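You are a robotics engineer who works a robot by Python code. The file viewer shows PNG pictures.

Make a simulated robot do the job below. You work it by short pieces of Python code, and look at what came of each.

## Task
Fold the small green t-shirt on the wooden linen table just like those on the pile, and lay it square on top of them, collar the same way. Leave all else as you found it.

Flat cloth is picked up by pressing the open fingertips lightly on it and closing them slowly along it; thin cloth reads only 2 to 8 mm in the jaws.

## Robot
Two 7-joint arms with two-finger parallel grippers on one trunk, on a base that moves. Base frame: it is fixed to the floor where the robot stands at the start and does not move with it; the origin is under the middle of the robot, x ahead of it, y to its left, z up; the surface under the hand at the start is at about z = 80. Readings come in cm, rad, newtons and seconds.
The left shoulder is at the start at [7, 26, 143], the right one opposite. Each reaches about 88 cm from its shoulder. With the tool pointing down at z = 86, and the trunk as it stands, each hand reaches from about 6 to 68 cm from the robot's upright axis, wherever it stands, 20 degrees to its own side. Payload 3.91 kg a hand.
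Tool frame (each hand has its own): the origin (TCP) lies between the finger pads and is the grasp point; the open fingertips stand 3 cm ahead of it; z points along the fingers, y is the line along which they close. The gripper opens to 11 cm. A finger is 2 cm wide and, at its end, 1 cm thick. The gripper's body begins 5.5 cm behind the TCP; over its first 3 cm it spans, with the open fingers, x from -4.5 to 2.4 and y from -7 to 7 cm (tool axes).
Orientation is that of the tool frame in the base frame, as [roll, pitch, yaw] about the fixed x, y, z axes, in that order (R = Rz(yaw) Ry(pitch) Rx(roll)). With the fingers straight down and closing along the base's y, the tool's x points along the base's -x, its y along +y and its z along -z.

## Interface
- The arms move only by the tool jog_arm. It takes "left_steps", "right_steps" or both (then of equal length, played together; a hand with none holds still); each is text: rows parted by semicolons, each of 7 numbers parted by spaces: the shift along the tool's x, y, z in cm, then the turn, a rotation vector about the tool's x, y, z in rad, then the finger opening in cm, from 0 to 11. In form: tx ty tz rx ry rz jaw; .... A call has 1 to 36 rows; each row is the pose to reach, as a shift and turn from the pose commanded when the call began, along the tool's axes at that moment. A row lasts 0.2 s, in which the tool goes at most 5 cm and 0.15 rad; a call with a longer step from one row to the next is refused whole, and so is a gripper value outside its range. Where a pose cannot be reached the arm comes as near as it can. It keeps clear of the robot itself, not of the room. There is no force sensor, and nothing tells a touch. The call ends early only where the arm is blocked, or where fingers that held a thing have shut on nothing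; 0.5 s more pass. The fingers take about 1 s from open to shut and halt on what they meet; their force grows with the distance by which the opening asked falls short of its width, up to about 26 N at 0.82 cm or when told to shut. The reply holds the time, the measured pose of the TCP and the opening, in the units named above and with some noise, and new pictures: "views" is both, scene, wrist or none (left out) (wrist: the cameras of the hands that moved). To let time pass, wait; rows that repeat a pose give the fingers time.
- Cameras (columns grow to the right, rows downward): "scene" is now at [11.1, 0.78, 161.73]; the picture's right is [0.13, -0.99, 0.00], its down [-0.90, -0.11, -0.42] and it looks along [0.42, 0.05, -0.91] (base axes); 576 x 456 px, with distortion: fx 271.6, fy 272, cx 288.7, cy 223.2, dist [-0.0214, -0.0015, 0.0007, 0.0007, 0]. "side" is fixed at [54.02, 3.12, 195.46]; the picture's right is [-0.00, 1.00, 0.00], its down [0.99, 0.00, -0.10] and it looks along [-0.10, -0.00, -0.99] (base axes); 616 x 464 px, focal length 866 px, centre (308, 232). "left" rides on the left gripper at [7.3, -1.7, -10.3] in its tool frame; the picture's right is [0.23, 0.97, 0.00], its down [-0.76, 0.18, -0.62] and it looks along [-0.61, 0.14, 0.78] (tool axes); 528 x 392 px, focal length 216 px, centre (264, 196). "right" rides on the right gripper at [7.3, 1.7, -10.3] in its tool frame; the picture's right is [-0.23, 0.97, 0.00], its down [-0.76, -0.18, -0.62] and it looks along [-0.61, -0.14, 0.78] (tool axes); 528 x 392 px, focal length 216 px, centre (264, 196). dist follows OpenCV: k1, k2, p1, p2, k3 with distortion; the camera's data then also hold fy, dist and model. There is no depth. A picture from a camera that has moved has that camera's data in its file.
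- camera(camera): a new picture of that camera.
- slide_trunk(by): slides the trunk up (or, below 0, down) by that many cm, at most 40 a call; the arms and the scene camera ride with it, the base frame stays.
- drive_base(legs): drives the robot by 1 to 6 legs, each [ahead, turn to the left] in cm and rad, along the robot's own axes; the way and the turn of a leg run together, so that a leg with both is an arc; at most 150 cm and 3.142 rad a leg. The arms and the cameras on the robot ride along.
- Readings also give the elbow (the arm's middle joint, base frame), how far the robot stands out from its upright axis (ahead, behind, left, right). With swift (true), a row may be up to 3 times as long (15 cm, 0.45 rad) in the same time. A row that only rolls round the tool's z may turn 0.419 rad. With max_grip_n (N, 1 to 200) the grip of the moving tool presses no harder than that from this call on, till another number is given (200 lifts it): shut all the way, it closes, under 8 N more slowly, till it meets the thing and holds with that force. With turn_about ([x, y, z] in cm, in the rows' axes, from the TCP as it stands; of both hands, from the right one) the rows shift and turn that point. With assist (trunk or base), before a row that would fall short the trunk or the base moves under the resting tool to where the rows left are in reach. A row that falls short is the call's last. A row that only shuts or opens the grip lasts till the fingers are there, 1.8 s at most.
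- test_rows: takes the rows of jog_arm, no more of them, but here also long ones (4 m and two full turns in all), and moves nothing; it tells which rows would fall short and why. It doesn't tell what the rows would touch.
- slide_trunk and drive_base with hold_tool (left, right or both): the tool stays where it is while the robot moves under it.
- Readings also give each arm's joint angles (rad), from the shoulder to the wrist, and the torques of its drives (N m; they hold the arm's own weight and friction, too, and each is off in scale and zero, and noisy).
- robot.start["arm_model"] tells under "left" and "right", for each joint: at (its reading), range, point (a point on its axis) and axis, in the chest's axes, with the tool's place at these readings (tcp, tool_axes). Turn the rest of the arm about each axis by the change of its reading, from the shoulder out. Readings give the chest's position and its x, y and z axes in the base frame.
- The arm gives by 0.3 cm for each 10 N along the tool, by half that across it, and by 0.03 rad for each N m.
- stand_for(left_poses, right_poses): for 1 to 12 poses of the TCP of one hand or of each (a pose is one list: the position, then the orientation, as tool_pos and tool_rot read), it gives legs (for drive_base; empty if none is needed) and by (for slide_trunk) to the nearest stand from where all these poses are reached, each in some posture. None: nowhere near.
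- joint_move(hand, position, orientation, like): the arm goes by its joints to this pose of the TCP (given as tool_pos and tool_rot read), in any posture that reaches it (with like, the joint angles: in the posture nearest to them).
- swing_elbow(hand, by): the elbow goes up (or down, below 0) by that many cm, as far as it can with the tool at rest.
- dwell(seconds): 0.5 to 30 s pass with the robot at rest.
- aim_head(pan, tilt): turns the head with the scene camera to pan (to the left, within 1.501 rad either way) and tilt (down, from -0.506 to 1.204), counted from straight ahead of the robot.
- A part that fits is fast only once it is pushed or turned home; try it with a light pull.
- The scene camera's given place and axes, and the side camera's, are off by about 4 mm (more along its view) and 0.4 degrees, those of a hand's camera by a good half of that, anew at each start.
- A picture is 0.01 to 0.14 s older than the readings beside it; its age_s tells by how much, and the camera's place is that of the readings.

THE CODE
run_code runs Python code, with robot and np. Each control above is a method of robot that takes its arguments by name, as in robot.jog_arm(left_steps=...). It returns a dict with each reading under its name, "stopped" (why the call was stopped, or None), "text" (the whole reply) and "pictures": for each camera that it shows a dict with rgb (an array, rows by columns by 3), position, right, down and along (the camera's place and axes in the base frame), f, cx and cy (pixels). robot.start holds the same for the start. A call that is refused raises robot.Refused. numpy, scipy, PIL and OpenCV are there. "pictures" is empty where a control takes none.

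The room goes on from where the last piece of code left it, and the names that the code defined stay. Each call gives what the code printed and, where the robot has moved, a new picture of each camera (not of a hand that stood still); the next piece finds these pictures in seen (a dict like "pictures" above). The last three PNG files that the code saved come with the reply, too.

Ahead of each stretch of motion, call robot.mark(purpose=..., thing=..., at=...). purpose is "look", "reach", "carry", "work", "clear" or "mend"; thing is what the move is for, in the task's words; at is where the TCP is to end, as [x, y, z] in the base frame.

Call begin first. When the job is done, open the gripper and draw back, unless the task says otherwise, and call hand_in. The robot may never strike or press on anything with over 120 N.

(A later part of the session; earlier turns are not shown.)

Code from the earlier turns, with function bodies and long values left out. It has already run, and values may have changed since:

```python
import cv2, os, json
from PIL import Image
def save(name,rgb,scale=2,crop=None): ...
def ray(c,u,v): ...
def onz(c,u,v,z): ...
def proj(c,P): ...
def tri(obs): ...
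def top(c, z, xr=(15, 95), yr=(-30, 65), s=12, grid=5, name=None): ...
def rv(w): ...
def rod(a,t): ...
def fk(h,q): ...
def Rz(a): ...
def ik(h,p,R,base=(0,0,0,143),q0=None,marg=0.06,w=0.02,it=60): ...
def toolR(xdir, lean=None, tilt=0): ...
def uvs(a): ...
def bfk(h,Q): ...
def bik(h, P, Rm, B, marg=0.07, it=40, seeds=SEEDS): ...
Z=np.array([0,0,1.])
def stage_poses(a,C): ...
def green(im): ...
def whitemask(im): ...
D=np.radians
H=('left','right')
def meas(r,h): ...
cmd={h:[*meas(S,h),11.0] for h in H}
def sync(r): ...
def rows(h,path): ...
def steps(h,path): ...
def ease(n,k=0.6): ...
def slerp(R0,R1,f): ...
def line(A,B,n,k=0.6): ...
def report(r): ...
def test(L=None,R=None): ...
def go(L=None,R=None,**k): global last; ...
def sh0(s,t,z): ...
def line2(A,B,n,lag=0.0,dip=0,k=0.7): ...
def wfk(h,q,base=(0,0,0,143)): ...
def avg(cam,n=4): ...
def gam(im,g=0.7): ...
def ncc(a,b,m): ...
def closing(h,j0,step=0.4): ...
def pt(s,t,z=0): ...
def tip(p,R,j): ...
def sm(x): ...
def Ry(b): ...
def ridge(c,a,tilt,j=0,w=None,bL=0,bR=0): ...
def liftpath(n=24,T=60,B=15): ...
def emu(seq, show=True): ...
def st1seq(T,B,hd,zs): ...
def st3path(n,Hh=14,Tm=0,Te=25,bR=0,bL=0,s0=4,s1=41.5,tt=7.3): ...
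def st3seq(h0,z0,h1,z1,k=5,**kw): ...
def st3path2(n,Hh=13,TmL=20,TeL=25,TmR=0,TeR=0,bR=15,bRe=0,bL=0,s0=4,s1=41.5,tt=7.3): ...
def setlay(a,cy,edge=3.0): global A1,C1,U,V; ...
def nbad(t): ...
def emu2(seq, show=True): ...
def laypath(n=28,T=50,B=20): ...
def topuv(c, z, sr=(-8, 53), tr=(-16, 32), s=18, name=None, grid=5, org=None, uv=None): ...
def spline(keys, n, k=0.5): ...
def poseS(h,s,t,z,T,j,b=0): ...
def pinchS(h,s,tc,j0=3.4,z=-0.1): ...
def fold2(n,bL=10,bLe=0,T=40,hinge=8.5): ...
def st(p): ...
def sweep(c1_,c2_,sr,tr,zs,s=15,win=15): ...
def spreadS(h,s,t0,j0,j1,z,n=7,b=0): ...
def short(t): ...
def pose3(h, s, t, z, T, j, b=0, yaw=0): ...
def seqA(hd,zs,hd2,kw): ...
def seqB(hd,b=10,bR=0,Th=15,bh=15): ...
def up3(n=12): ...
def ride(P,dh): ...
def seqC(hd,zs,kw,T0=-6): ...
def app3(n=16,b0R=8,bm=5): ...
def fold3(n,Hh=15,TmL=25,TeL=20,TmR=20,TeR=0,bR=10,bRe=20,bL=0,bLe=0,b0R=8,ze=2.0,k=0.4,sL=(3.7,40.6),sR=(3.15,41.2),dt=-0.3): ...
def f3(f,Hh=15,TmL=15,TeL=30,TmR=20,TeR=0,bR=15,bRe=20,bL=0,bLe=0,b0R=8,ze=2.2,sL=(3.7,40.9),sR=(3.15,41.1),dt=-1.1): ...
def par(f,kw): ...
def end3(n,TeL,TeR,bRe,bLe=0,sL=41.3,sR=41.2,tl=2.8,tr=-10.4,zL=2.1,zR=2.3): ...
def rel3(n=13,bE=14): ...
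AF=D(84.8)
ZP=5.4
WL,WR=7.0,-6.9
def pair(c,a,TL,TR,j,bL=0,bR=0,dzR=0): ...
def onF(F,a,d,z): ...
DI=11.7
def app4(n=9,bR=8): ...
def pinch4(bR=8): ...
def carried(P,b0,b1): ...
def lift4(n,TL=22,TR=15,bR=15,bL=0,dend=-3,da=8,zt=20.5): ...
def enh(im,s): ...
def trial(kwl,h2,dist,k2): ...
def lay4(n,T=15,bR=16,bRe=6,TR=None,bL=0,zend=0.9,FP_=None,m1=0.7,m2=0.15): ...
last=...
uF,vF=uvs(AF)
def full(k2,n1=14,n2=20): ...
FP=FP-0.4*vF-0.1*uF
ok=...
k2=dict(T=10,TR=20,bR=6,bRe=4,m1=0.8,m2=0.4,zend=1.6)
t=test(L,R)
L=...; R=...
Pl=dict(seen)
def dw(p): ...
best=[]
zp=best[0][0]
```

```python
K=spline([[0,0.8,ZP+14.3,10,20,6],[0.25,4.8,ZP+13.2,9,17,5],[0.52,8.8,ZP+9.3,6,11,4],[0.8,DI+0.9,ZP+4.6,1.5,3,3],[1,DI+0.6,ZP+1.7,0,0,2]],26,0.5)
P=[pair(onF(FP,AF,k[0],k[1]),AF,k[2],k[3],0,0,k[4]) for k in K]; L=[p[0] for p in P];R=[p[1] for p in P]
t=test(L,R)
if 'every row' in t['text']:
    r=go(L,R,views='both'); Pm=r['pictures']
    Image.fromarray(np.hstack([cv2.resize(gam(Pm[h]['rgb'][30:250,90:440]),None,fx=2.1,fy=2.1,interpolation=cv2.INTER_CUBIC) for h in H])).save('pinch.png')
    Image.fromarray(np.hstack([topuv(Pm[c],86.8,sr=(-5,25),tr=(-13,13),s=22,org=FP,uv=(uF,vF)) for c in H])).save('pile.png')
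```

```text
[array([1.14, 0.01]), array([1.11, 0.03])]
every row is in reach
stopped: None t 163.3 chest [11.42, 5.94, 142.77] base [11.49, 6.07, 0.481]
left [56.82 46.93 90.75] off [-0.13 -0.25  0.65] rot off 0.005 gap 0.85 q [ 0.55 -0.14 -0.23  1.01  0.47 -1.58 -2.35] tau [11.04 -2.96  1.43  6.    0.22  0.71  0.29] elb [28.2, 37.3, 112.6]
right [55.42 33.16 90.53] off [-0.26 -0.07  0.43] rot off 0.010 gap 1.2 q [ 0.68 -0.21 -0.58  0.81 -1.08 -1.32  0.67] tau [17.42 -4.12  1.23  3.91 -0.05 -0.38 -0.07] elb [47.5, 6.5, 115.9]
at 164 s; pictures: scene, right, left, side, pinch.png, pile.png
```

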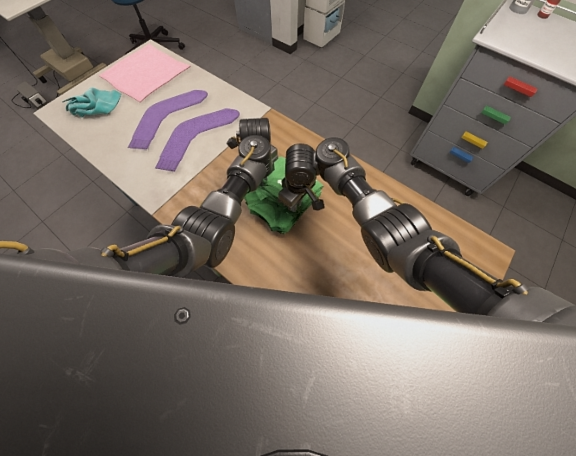

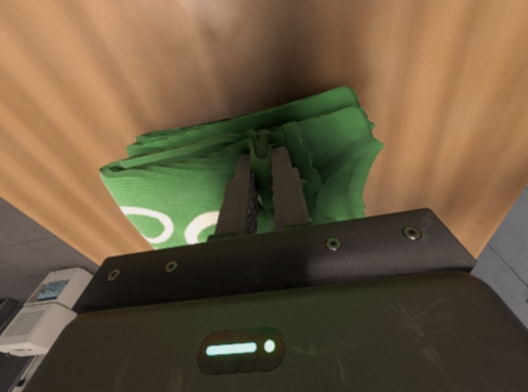

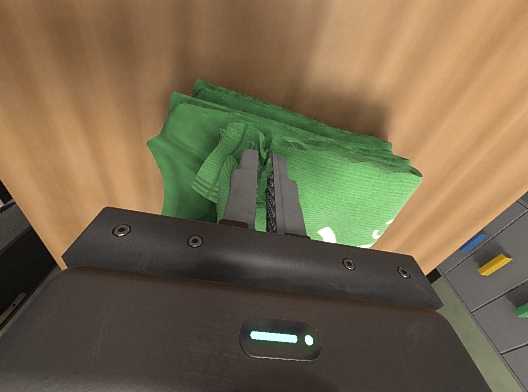

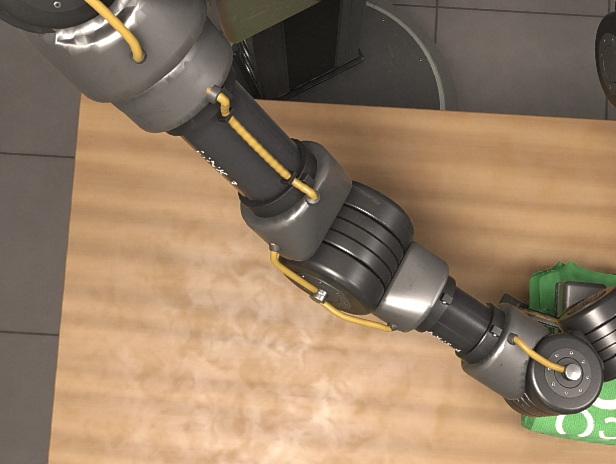

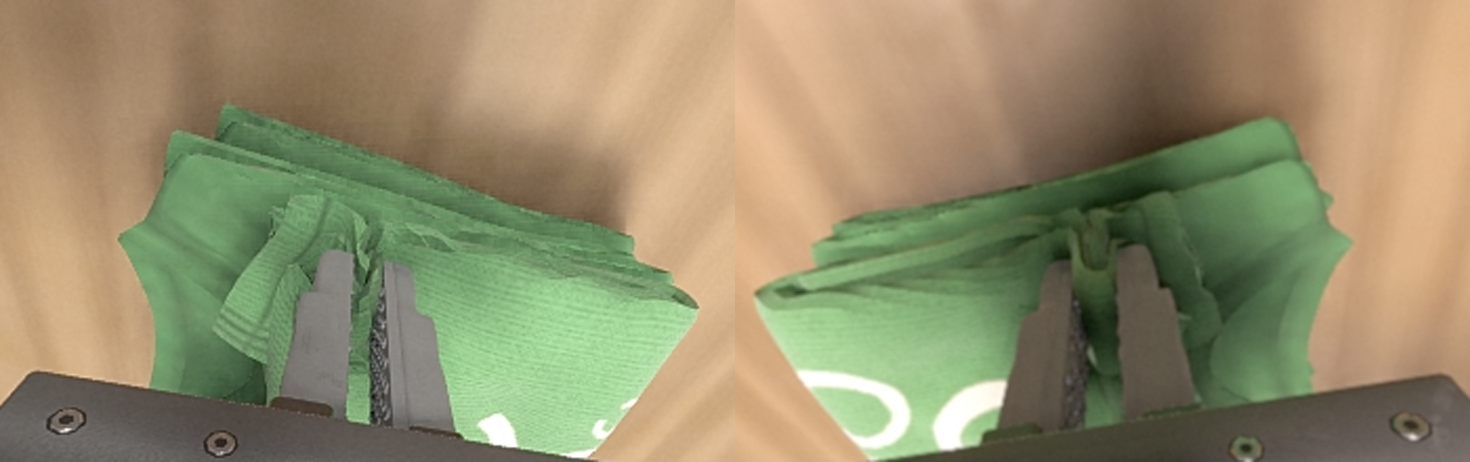

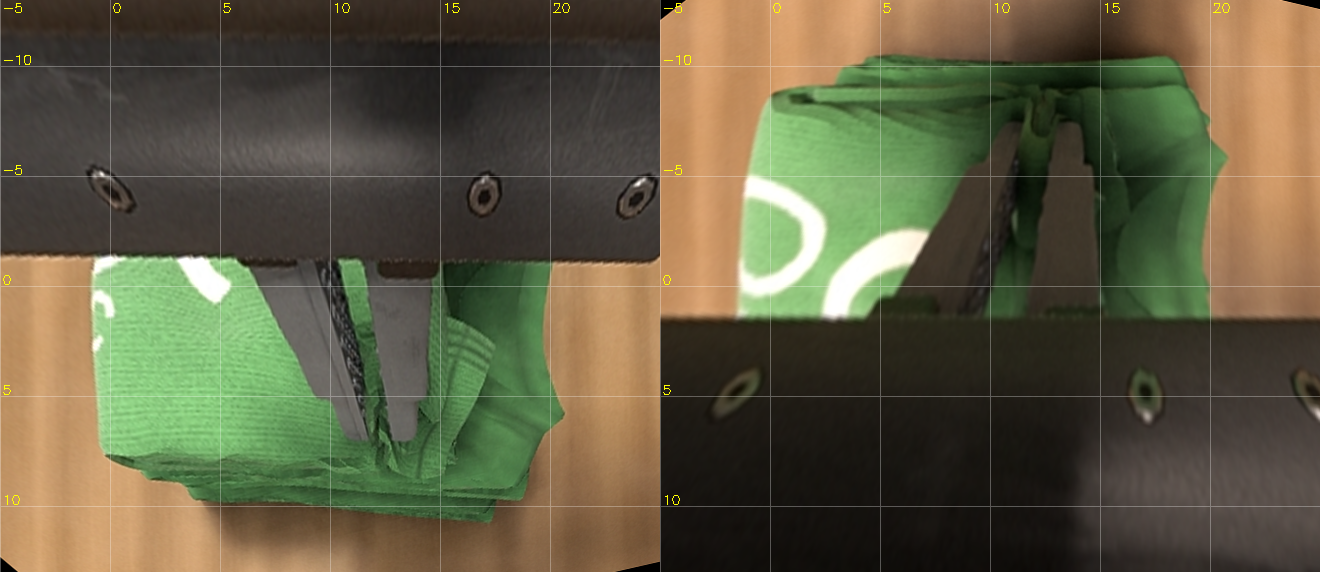

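```python
def unp(js,zL,zR,T=0):
    L=[];R=[]
    for j in js:
        f=(j-1.1)/5.5
        l,r=pair(onF(FP,AF,DI+0.05+j/2,ZP+zL),AF,T*f,T*f,j,0,2,zR-zL); L.append(l);R.append(r)
    return L,R
L,R=unp([1.4,1.72,2.04,2.36,2.68,3.0,3.32,3.64,3.96],1.8,1.72)
t=test(L,R)
if 'every row' in t['text']:
    robot.mark(purpose='clear',thing='small green t-shirt',at=onF(FP,AF,DI+3.3,ZP+9).round(1).tolist())
    r=go(L,R,views='wrist'); Pn=r['pictures']
    Image.fromarray(np.hstack([cv2.resize(gam(Pn[h]['rgb'][60:240,130:400]),None,fx=2.7,fy=2.7,interpolation=cv2.INTER_CUBIC) for h in H])).save('pinch.png')
```

```text
[array([0.18, 0.  ]), array([0.16, 0.  ])]
every row is in reach
stopped: None t 167.3 chest [11.63, 6.06, 142.76] base [11.5, 6.07, 0.481]
left [55.51 47.2  90.48] off [-0.01 -0.11  0.28] rot off 0.005 gap 3.93 q [ 0.51 -0.12 -0.25  1.09  0.48 -1.61 -2.35] tau [11.34 -2.93  1.14  7.76  0.3  -0.32  0.33] elb [26.6, 37.4, 111.4]
right [54.17 33.25 90.29] off [-0.08 -0.11  0.17] rot off 0.006 gap 3.93 q [ 0.65 -0.23 -0.58  0.84 -1.1  -1.35  0.69] tau [17.96 -7.33  1.37  4.9  -0.35 -0.09 -0.06] elb [46.6, 6.5, 115.3]
at 167 s; pictures: scene, right, left, side, pinch.png
```

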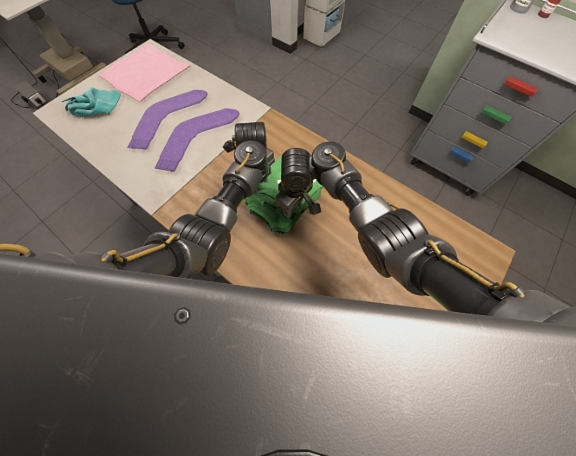

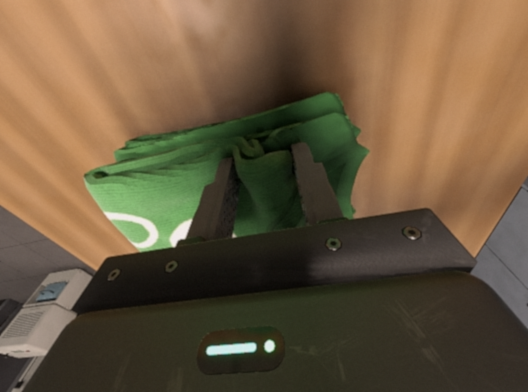

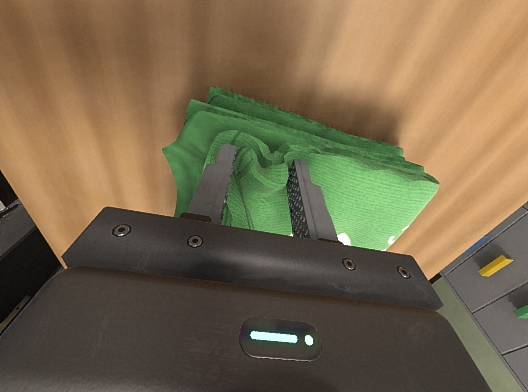

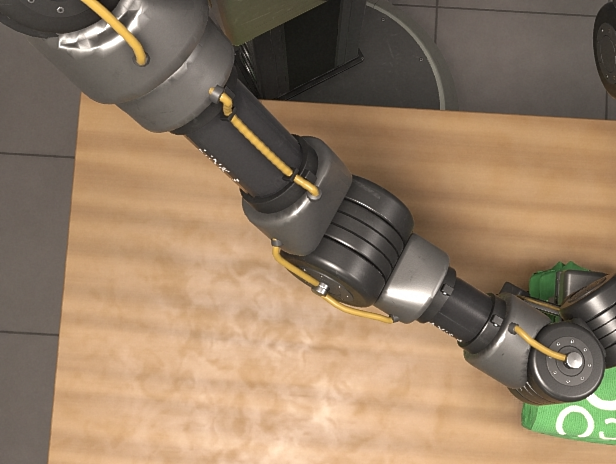

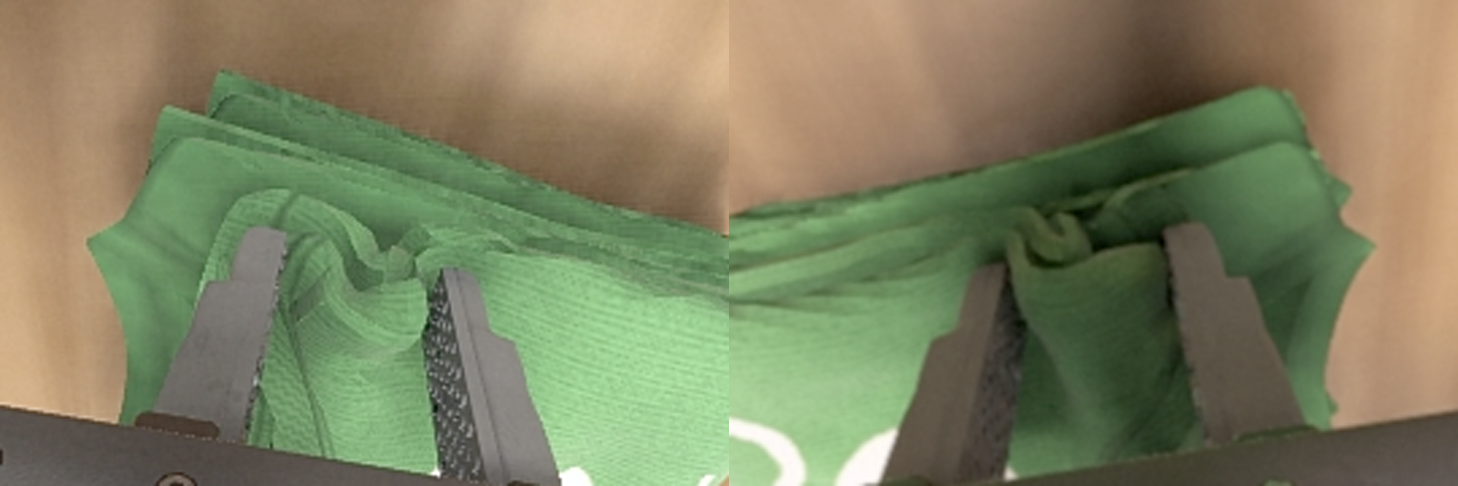

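```python
Po={k:avg(k,2) for k in H}
Image.fromarray(np.vstack([enh(Po['left']['rgb'][105:200,185:335],9),enh(Po['right']['rgb'][105:200,195:345],9)])).save('pinch.png')
Image.fromarray(np.vstack([enh(topuv(Po['right'],86.6,sr=(5,23),tr=(-11,-3),s=70,org=FP,uv=(uF,vF),grid=1),1),enh(topuv(Po['left'],86.6,sr=(5,23),tr=(3,11),s=70,org=FP,uv=(uF,vF),grid=1),1)])).save('pile.png')
```

```text
at 167 s; pictures: pinch.png, pile.png
```

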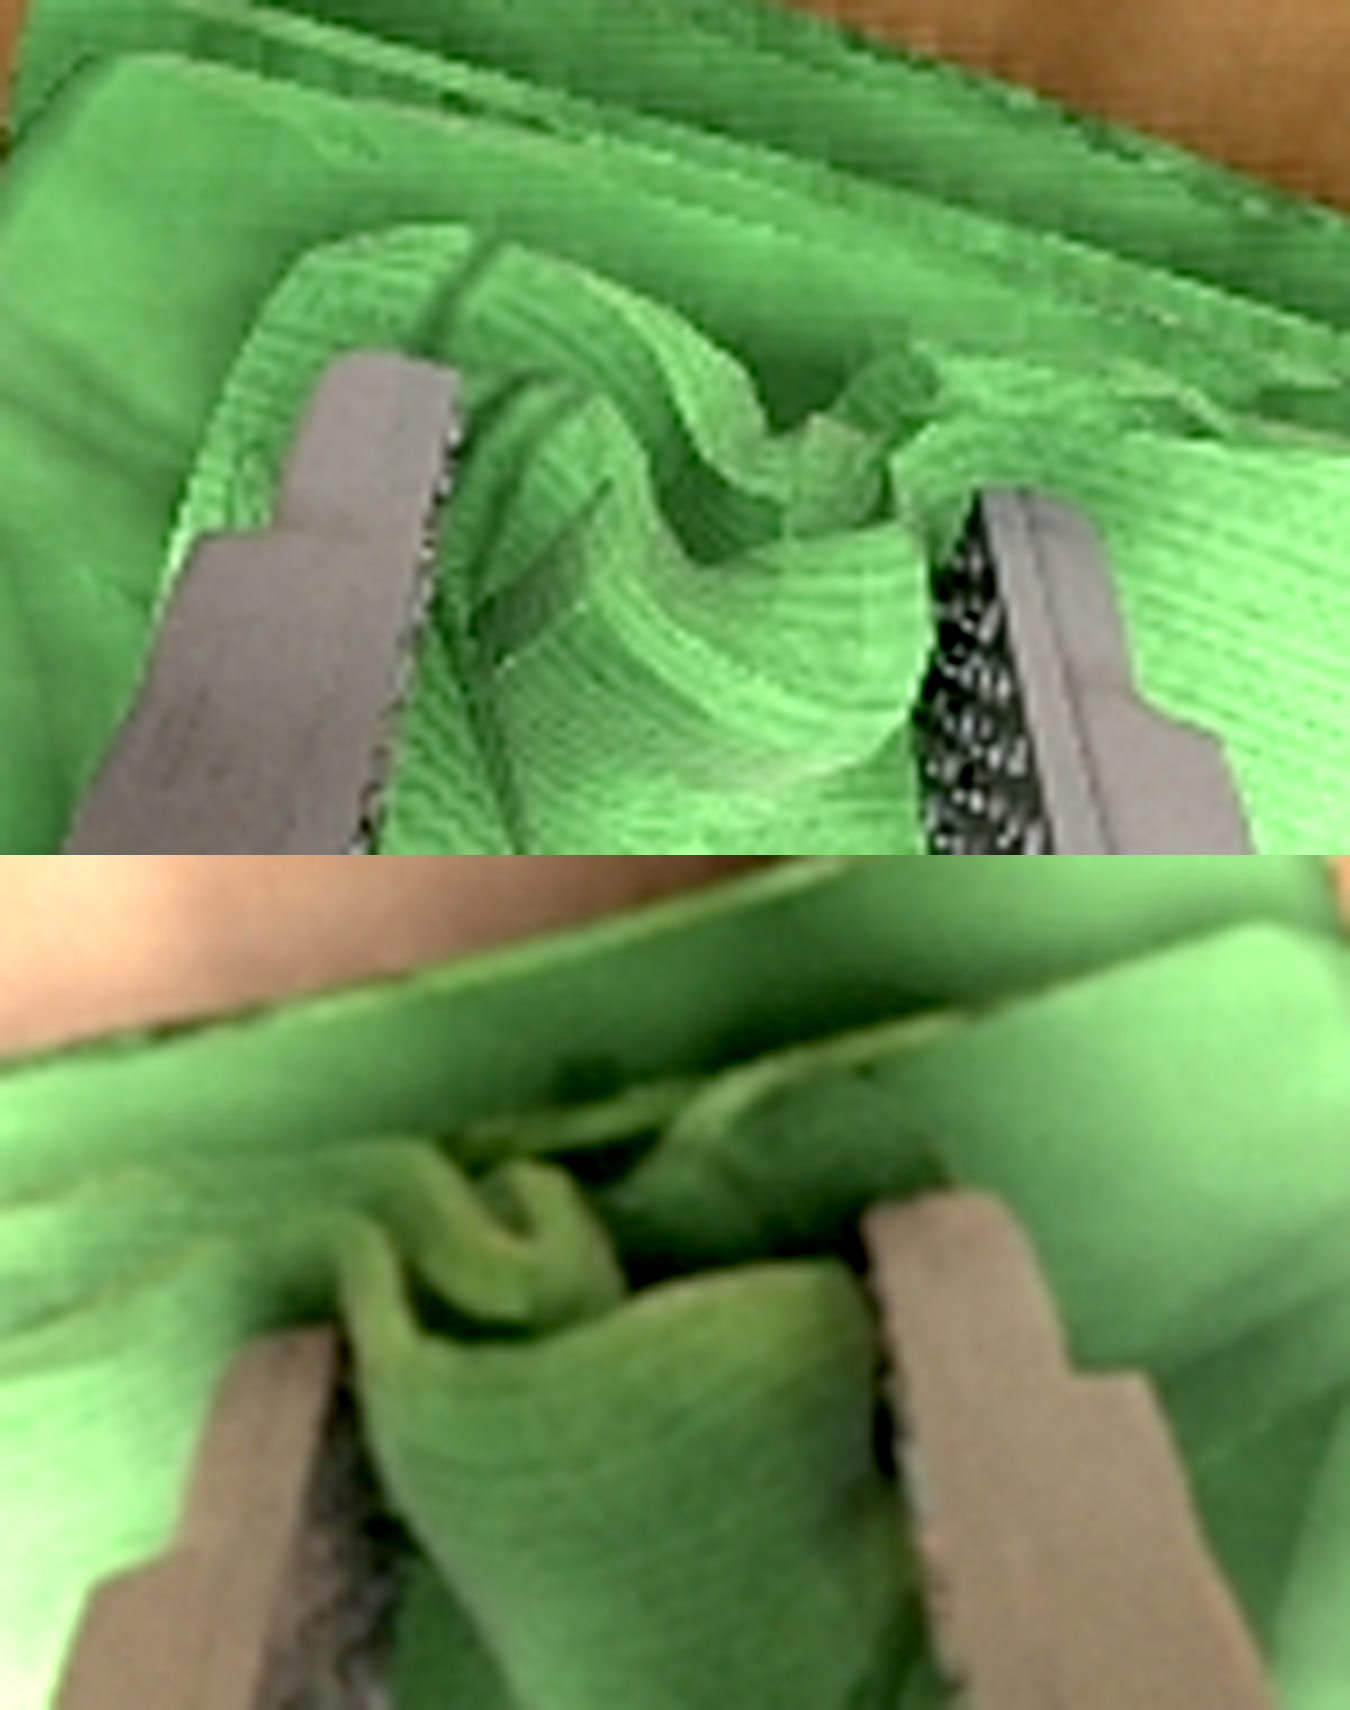

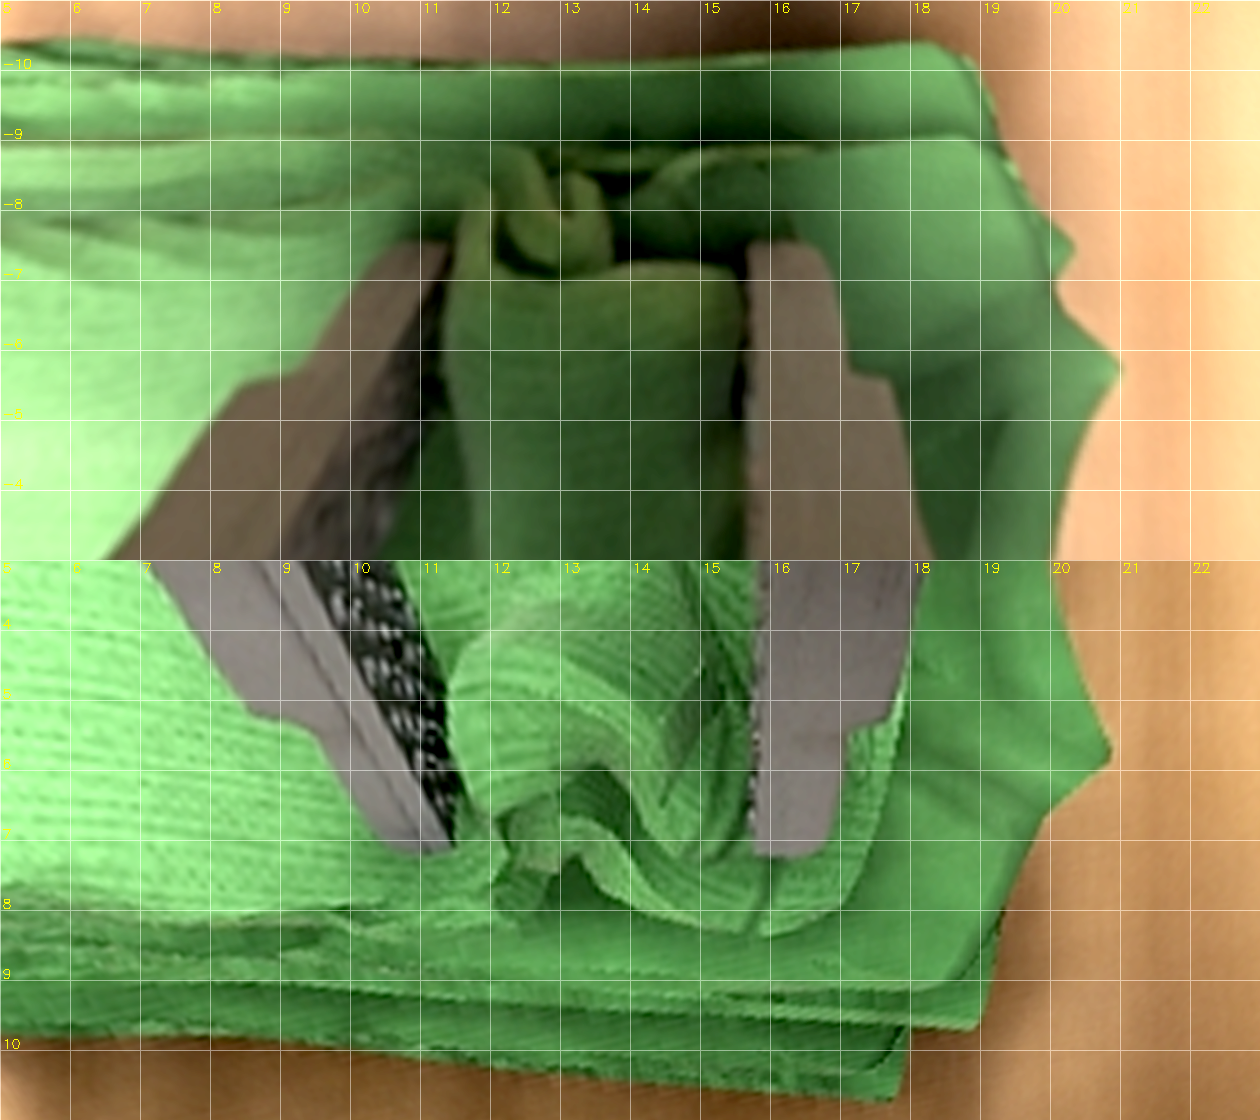

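```python
def two(h,di,zi,zo,j,w,b=0):
    # inner fingertip at (di, zi); the outer fingertip's lowest corner at height zo
    T=np.arcsin((zi-zo)/(j+0.7)); e=np.cos(T)*uF-np.sin(T)*Z
    c=FP+di*uF+w*vF; c[2]=zi
    return tip(c+e*j/2,toolR(vF if h=='left' else -vF,uF,T)@Ry(-D(b)),j)
gL=two('left',11.75,87.2,86.3,3.96,WL); gR=two('right',11.75,87.1,86.25,3.4,WR,2)
mR=two('right',11.75,87.1,86.95,3.4,WR,2)
L=line(cmd['left'],gL,6,0.3); R=line(cmd['right'],mR,2,0)+line(mR,gR,4,0.3)
R[0]=(R[0][0],R[0][1],3.4)
t=test(L,R)
if 'every row' in t['text']:
    robot.mark(purpose='work',thing='small green t-shirt',at=two('left',11.75,87.2,86.3,7.4,WL)[0].round(1).tolist())
    r=go(L,R,views='wrist'); Pn=r['pictures']
    Image.fromarray(np.vstack([enh(Pn['left']['rgb'][105:200,185:335],8),enh(Pn['right']['rgb'][105:200,195:345],8)])).save('pinch.png')
```

```text
[array([0.13, 0.04]), array([0.17, 0.05])]
every row is in reach
stopped: None t 168.8 chest [11.46, 5.96, 142.83] base [11.5, 6.07, 0.481]
left [54.88 47.25 90.41] off [-0.1  -0.11  0.65] rot off 0.003 gap 3.89 q [ 0.39 -0.17 -0.09  1.26  0.49 -1.48 -2.5 ] tau [ 8.75 -4.31  0.86  4.57  0.05  0.07  0.32] elb [24.0, 34.4, 109.6]
right [53.66 33.32 90.1 ] off [-0.29 -0.07  0.42] rot off 0.005 gap 3.31 q [ 0.63 -0.18 -0.84  0.98 -0.94 -1.4   0.75] tau [15.37 -5.91  1.36  4.13 -0.15 -0.02 -0.11] elb [46.2, 5.2, 114.2]
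at 169 s; pictures: scene, right, left, side, pinch.png
```

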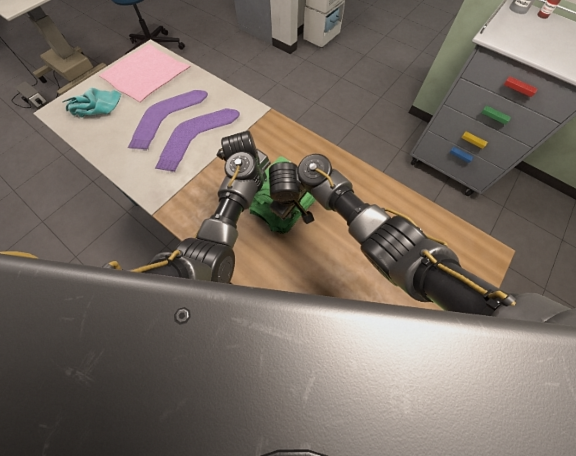

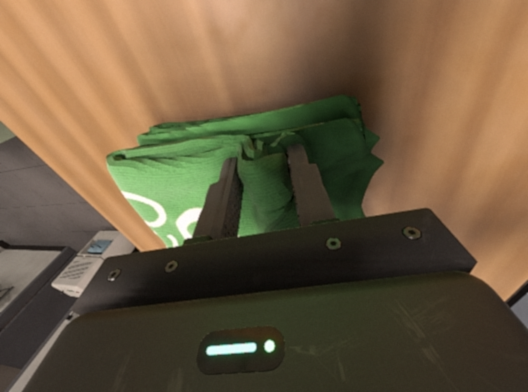

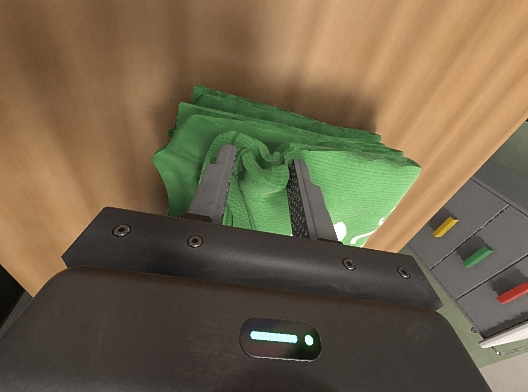

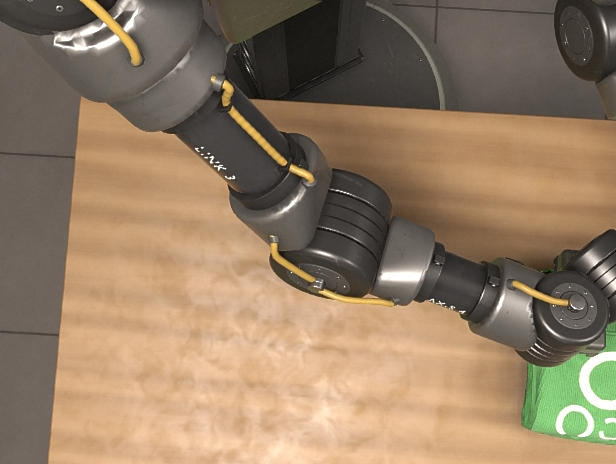

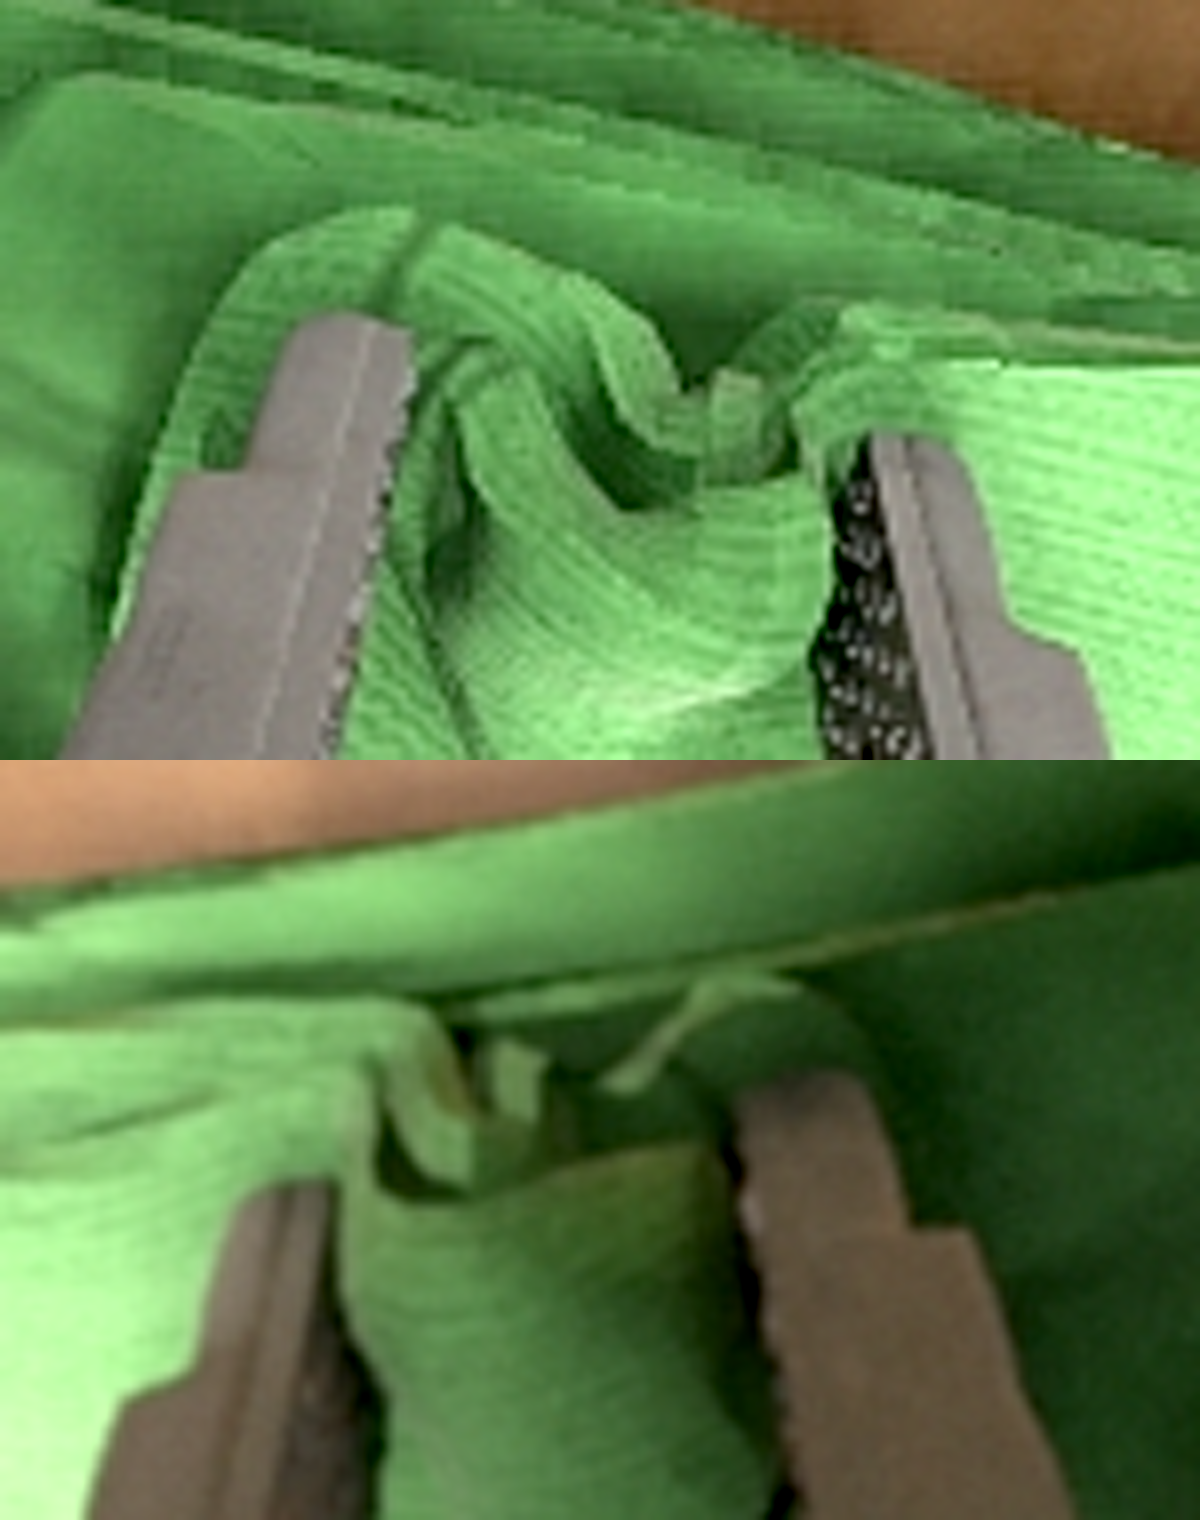

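```python
import inspect
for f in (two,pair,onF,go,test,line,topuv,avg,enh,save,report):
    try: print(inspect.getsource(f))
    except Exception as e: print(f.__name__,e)
print(cmd)
for c in ('left','right','side','scene'):
    globals()['p_'+c]=avg(c,3)
print(type(p_left))
```

```text
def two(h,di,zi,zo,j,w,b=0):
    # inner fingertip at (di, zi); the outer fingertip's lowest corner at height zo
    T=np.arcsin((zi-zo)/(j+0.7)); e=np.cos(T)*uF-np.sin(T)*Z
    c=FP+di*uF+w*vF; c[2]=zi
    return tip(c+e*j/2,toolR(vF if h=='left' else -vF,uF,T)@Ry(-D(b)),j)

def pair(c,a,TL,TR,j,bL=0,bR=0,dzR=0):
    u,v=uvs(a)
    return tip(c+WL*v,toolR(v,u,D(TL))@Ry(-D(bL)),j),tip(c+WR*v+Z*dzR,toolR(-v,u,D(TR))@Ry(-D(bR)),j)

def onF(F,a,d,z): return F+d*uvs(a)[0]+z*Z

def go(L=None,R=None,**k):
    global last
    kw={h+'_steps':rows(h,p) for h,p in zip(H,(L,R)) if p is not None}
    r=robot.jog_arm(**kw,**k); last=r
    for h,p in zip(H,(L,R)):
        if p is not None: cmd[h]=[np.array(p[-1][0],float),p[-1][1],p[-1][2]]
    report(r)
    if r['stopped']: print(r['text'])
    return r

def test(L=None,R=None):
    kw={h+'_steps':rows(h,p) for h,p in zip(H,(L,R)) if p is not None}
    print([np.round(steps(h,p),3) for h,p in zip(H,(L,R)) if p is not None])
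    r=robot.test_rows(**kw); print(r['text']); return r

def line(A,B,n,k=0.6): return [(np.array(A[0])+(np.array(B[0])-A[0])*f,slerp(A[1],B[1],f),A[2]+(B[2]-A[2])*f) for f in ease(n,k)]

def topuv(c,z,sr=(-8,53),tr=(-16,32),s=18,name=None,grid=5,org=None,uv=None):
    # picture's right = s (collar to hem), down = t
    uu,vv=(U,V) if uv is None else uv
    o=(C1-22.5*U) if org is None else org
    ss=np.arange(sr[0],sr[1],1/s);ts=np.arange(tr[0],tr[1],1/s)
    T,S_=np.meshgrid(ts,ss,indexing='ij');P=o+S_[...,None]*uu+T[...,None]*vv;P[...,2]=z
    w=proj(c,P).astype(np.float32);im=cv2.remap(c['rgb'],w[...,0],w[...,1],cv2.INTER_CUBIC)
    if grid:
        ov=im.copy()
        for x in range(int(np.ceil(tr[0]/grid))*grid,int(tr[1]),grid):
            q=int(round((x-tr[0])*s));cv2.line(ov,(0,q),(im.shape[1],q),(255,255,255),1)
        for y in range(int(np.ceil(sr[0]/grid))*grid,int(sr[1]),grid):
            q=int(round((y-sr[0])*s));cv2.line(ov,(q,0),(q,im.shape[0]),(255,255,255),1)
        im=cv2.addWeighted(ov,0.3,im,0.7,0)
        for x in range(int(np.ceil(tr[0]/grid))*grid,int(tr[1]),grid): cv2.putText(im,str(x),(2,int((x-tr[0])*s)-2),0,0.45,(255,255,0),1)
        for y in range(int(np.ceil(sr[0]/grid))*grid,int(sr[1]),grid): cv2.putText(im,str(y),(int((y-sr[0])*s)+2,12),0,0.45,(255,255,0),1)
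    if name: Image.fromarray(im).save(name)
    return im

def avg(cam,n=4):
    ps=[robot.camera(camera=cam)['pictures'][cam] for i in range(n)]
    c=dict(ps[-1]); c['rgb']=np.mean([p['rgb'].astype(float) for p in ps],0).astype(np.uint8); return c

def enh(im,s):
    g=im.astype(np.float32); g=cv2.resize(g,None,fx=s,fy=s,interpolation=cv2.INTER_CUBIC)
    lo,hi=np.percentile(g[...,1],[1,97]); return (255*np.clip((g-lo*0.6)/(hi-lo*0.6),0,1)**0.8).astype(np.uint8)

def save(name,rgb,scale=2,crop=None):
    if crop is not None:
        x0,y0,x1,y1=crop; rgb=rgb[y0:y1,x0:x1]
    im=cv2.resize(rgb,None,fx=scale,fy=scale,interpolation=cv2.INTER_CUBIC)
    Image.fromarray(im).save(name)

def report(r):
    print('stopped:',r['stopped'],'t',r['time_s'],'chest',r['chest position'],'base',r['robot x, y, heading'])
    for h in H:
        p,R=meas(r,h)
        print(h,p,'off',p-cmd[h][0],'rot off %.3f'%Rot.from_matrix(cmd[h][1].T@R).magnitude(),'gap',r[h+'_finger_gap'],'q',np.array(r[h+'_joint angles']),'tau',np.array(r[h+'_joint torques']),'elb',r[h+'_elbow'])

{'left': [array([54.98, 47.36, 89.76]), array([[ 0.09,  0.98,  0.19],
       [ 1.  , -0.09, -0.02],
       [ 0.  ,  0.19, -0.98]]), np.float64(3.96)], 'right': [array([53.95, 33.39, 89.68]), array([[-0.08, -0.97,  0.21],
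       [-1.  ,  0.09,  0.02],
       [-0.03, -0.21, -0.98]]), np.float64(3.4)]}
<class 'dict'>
at 169 s; pictures: none, as the robot has not moved
```

```python
Image.fromarray(enh(p_left['rgb'],2)).save('l.png')
Image.fromarray(enh(p_right['rgb'],2)).save('r.png')
a=topuv(p_side,86.5,(-6,28),(-15,15),18,org=FP,uv=(uF,vF))
b=topuv(p_scene,86.5,(-6,28),(-15,15),18,org=FP,uv=(uF,vF))
Image.fromarray(np.hstack([a,b])).save('t.png')
```

```text
at 169 s; pictures: l.png, r.png, t.png
```

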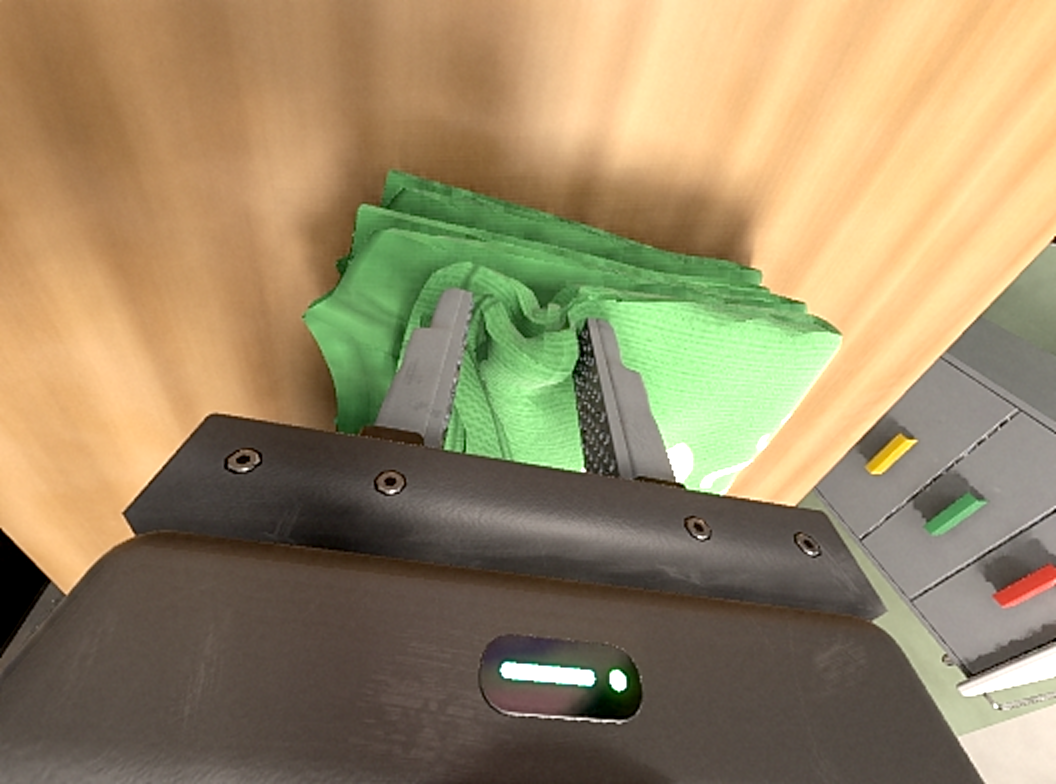

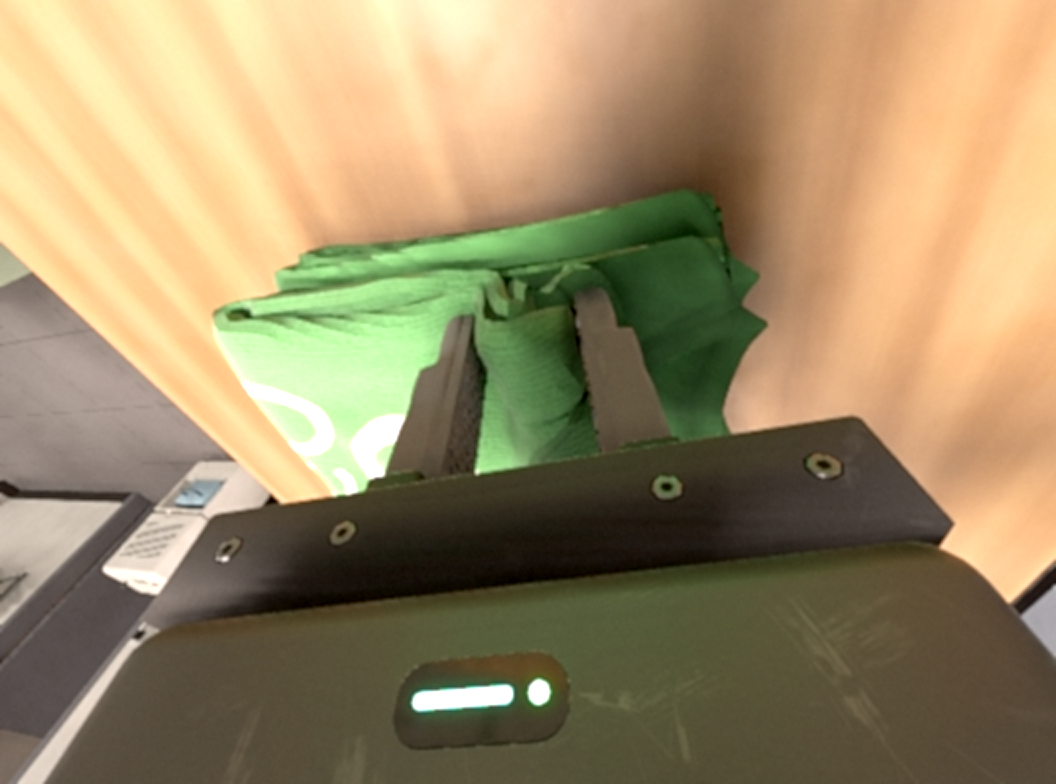

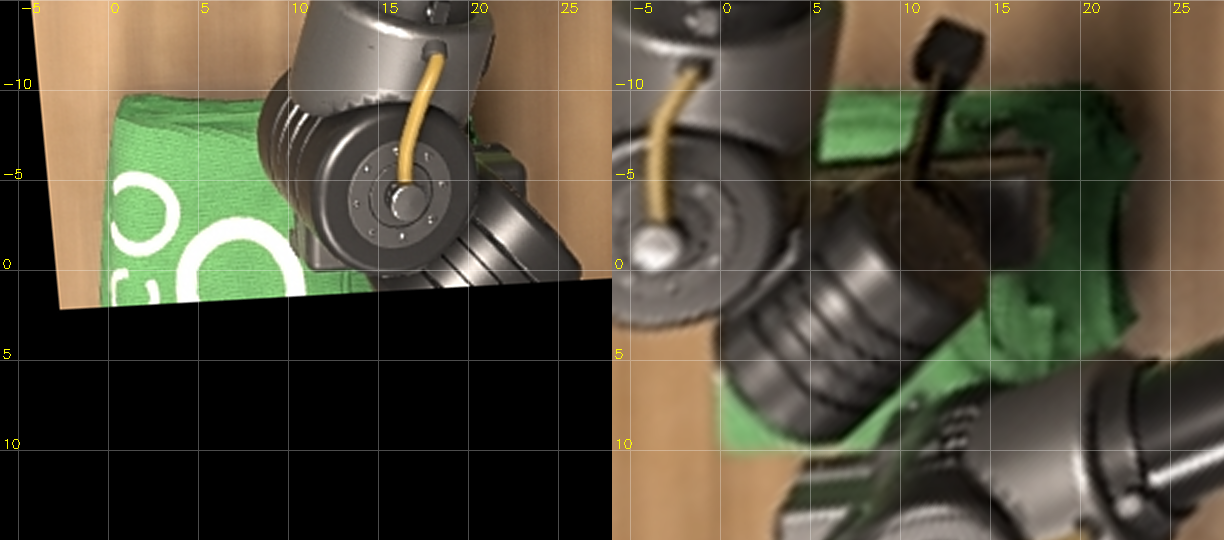

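```python
Image.fromarray(enh(p_left['rgb'][75:250,140:430],4)).save('l.png')
Image.fromarray(enh(p_right['rgb'][85:260,100:400],4)).save('r.png')
report(last)
```

```text
stopped: None t 168.8 chest [11.46, 5.96, 142.83] base [11.5, 6.07, 0.481]
left [54.88 47.25 90.41] off [-0.1  -0.11  0.65] rot off 0.003 gap 3.89 q [ 0.39 -0.17 -0.09  1.26  0.49 -1.48 -2.5 ] tau [ 8.75 -4.31  0.86  4.57  0.05  0.07  0.32] elb [24.0, 34.4, 109.6]
right [53.66 33.32 90.1 ] off [-0.29 -0.07  0.42] rot off 0.005 gap 3.31 q [ 0.63 -0.18 -0.84  0.98 -0.94 -1.4   0.75] tau [15.37 -5.91  1.36  4.13 -0.15 -0.02 -0.11] elb [46.2, 5.2, 114.2]
at 169 s; pictures: l.png, r.png
```

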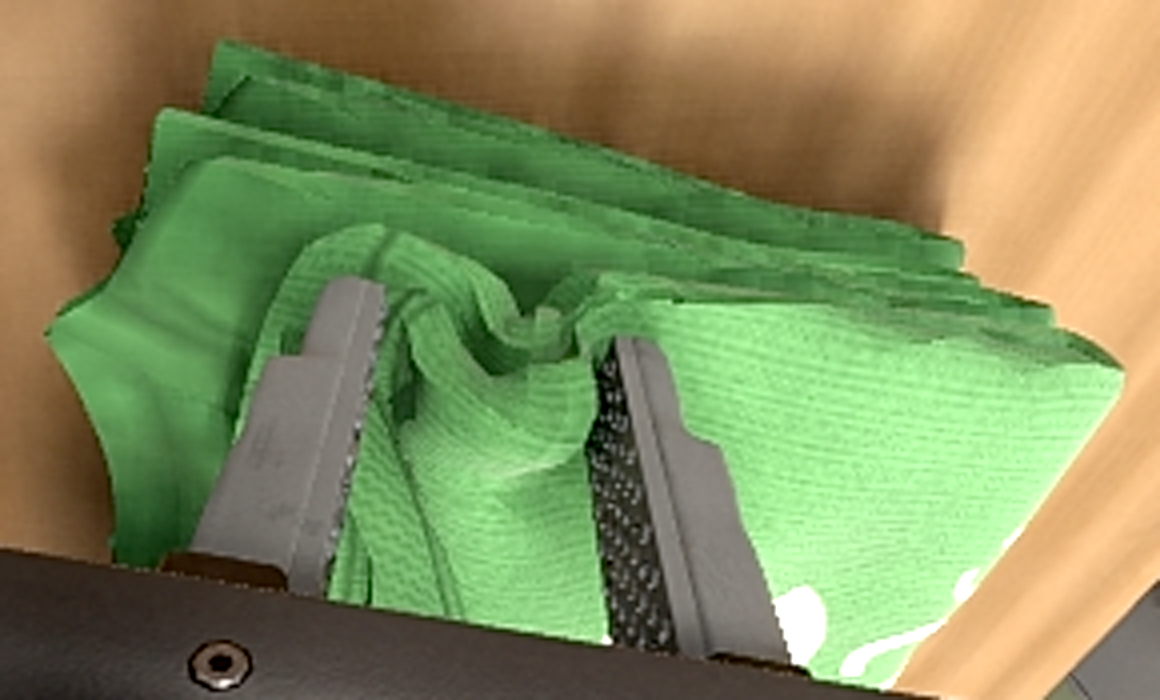

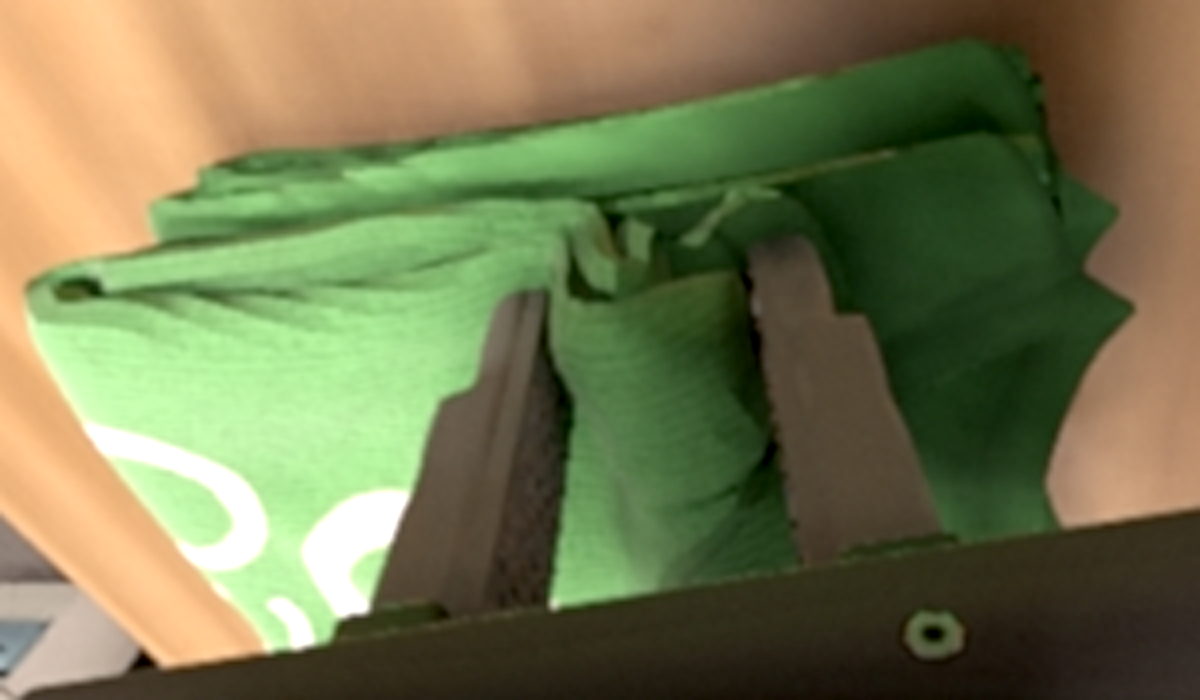

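```python
n=5
L=[two('left',11.75,87.2-0.05*min(1,i/2),86.3+0.2*min(1,i/2),3.96+0.34*i,WL) for i in range(1,n+1)]
R=[two('right',11.75,87.1-0.1*min(1,i/2),86.25+0.1*min(1,i/2),3.4+0.36*i,WR,2) for i in range(1,n+1)]
t=test(L,R)
if 'every row' in t['text']:
    robot.mark(purpose='work',thing='green t-shirt: spread the pinch flat on the pile',at=list(map(float,np.round(L[-1][0],1))))
    r=go(L,R,views='none')
    pl=avg('left',3);pr=avg('right',3)
    Image.fromarray(enh(pl['rgb'][75:250,140:430],4)).save('l.png')
    Image.fromarray(enh(pr['rgb'][85:260,100:400],4)).save('r.png')
```

```text
[array([0.15, 0.04]), array([0.16, 0.04])]
every row is in reach
stopped: None t 170.7 chest [11.62, 6.05, 142.81] base [11.5, 6.07, 0.481]
left [54.41 47.31 90.21] off [ 0.02 -0.1   0.36] rot off 0.010 gap 5.61 q [ 0.42 -0.14 -0.17  1.22  0.52 -1.55 -2.46] tau [ 9.53 -3.1   1.66  7.36  0.17 -0.24  0.33] elb [24.4, 35.8, 109.9]
right [53.23 33.36 89.93] off [-0.09 -0.09  0.24] rot off 0.011 gap 5.16 q [ 0.62 -0.21 -0.73  0.94 -1.01 -1.39  0.73] tau [15.13 -7.66  1.17  4.22 -0.37  0.15 -0.11] elb [45.8, 5.6, 114.3]
at 171 s; pictures: scene, right, left, side, l.png, r.png
```

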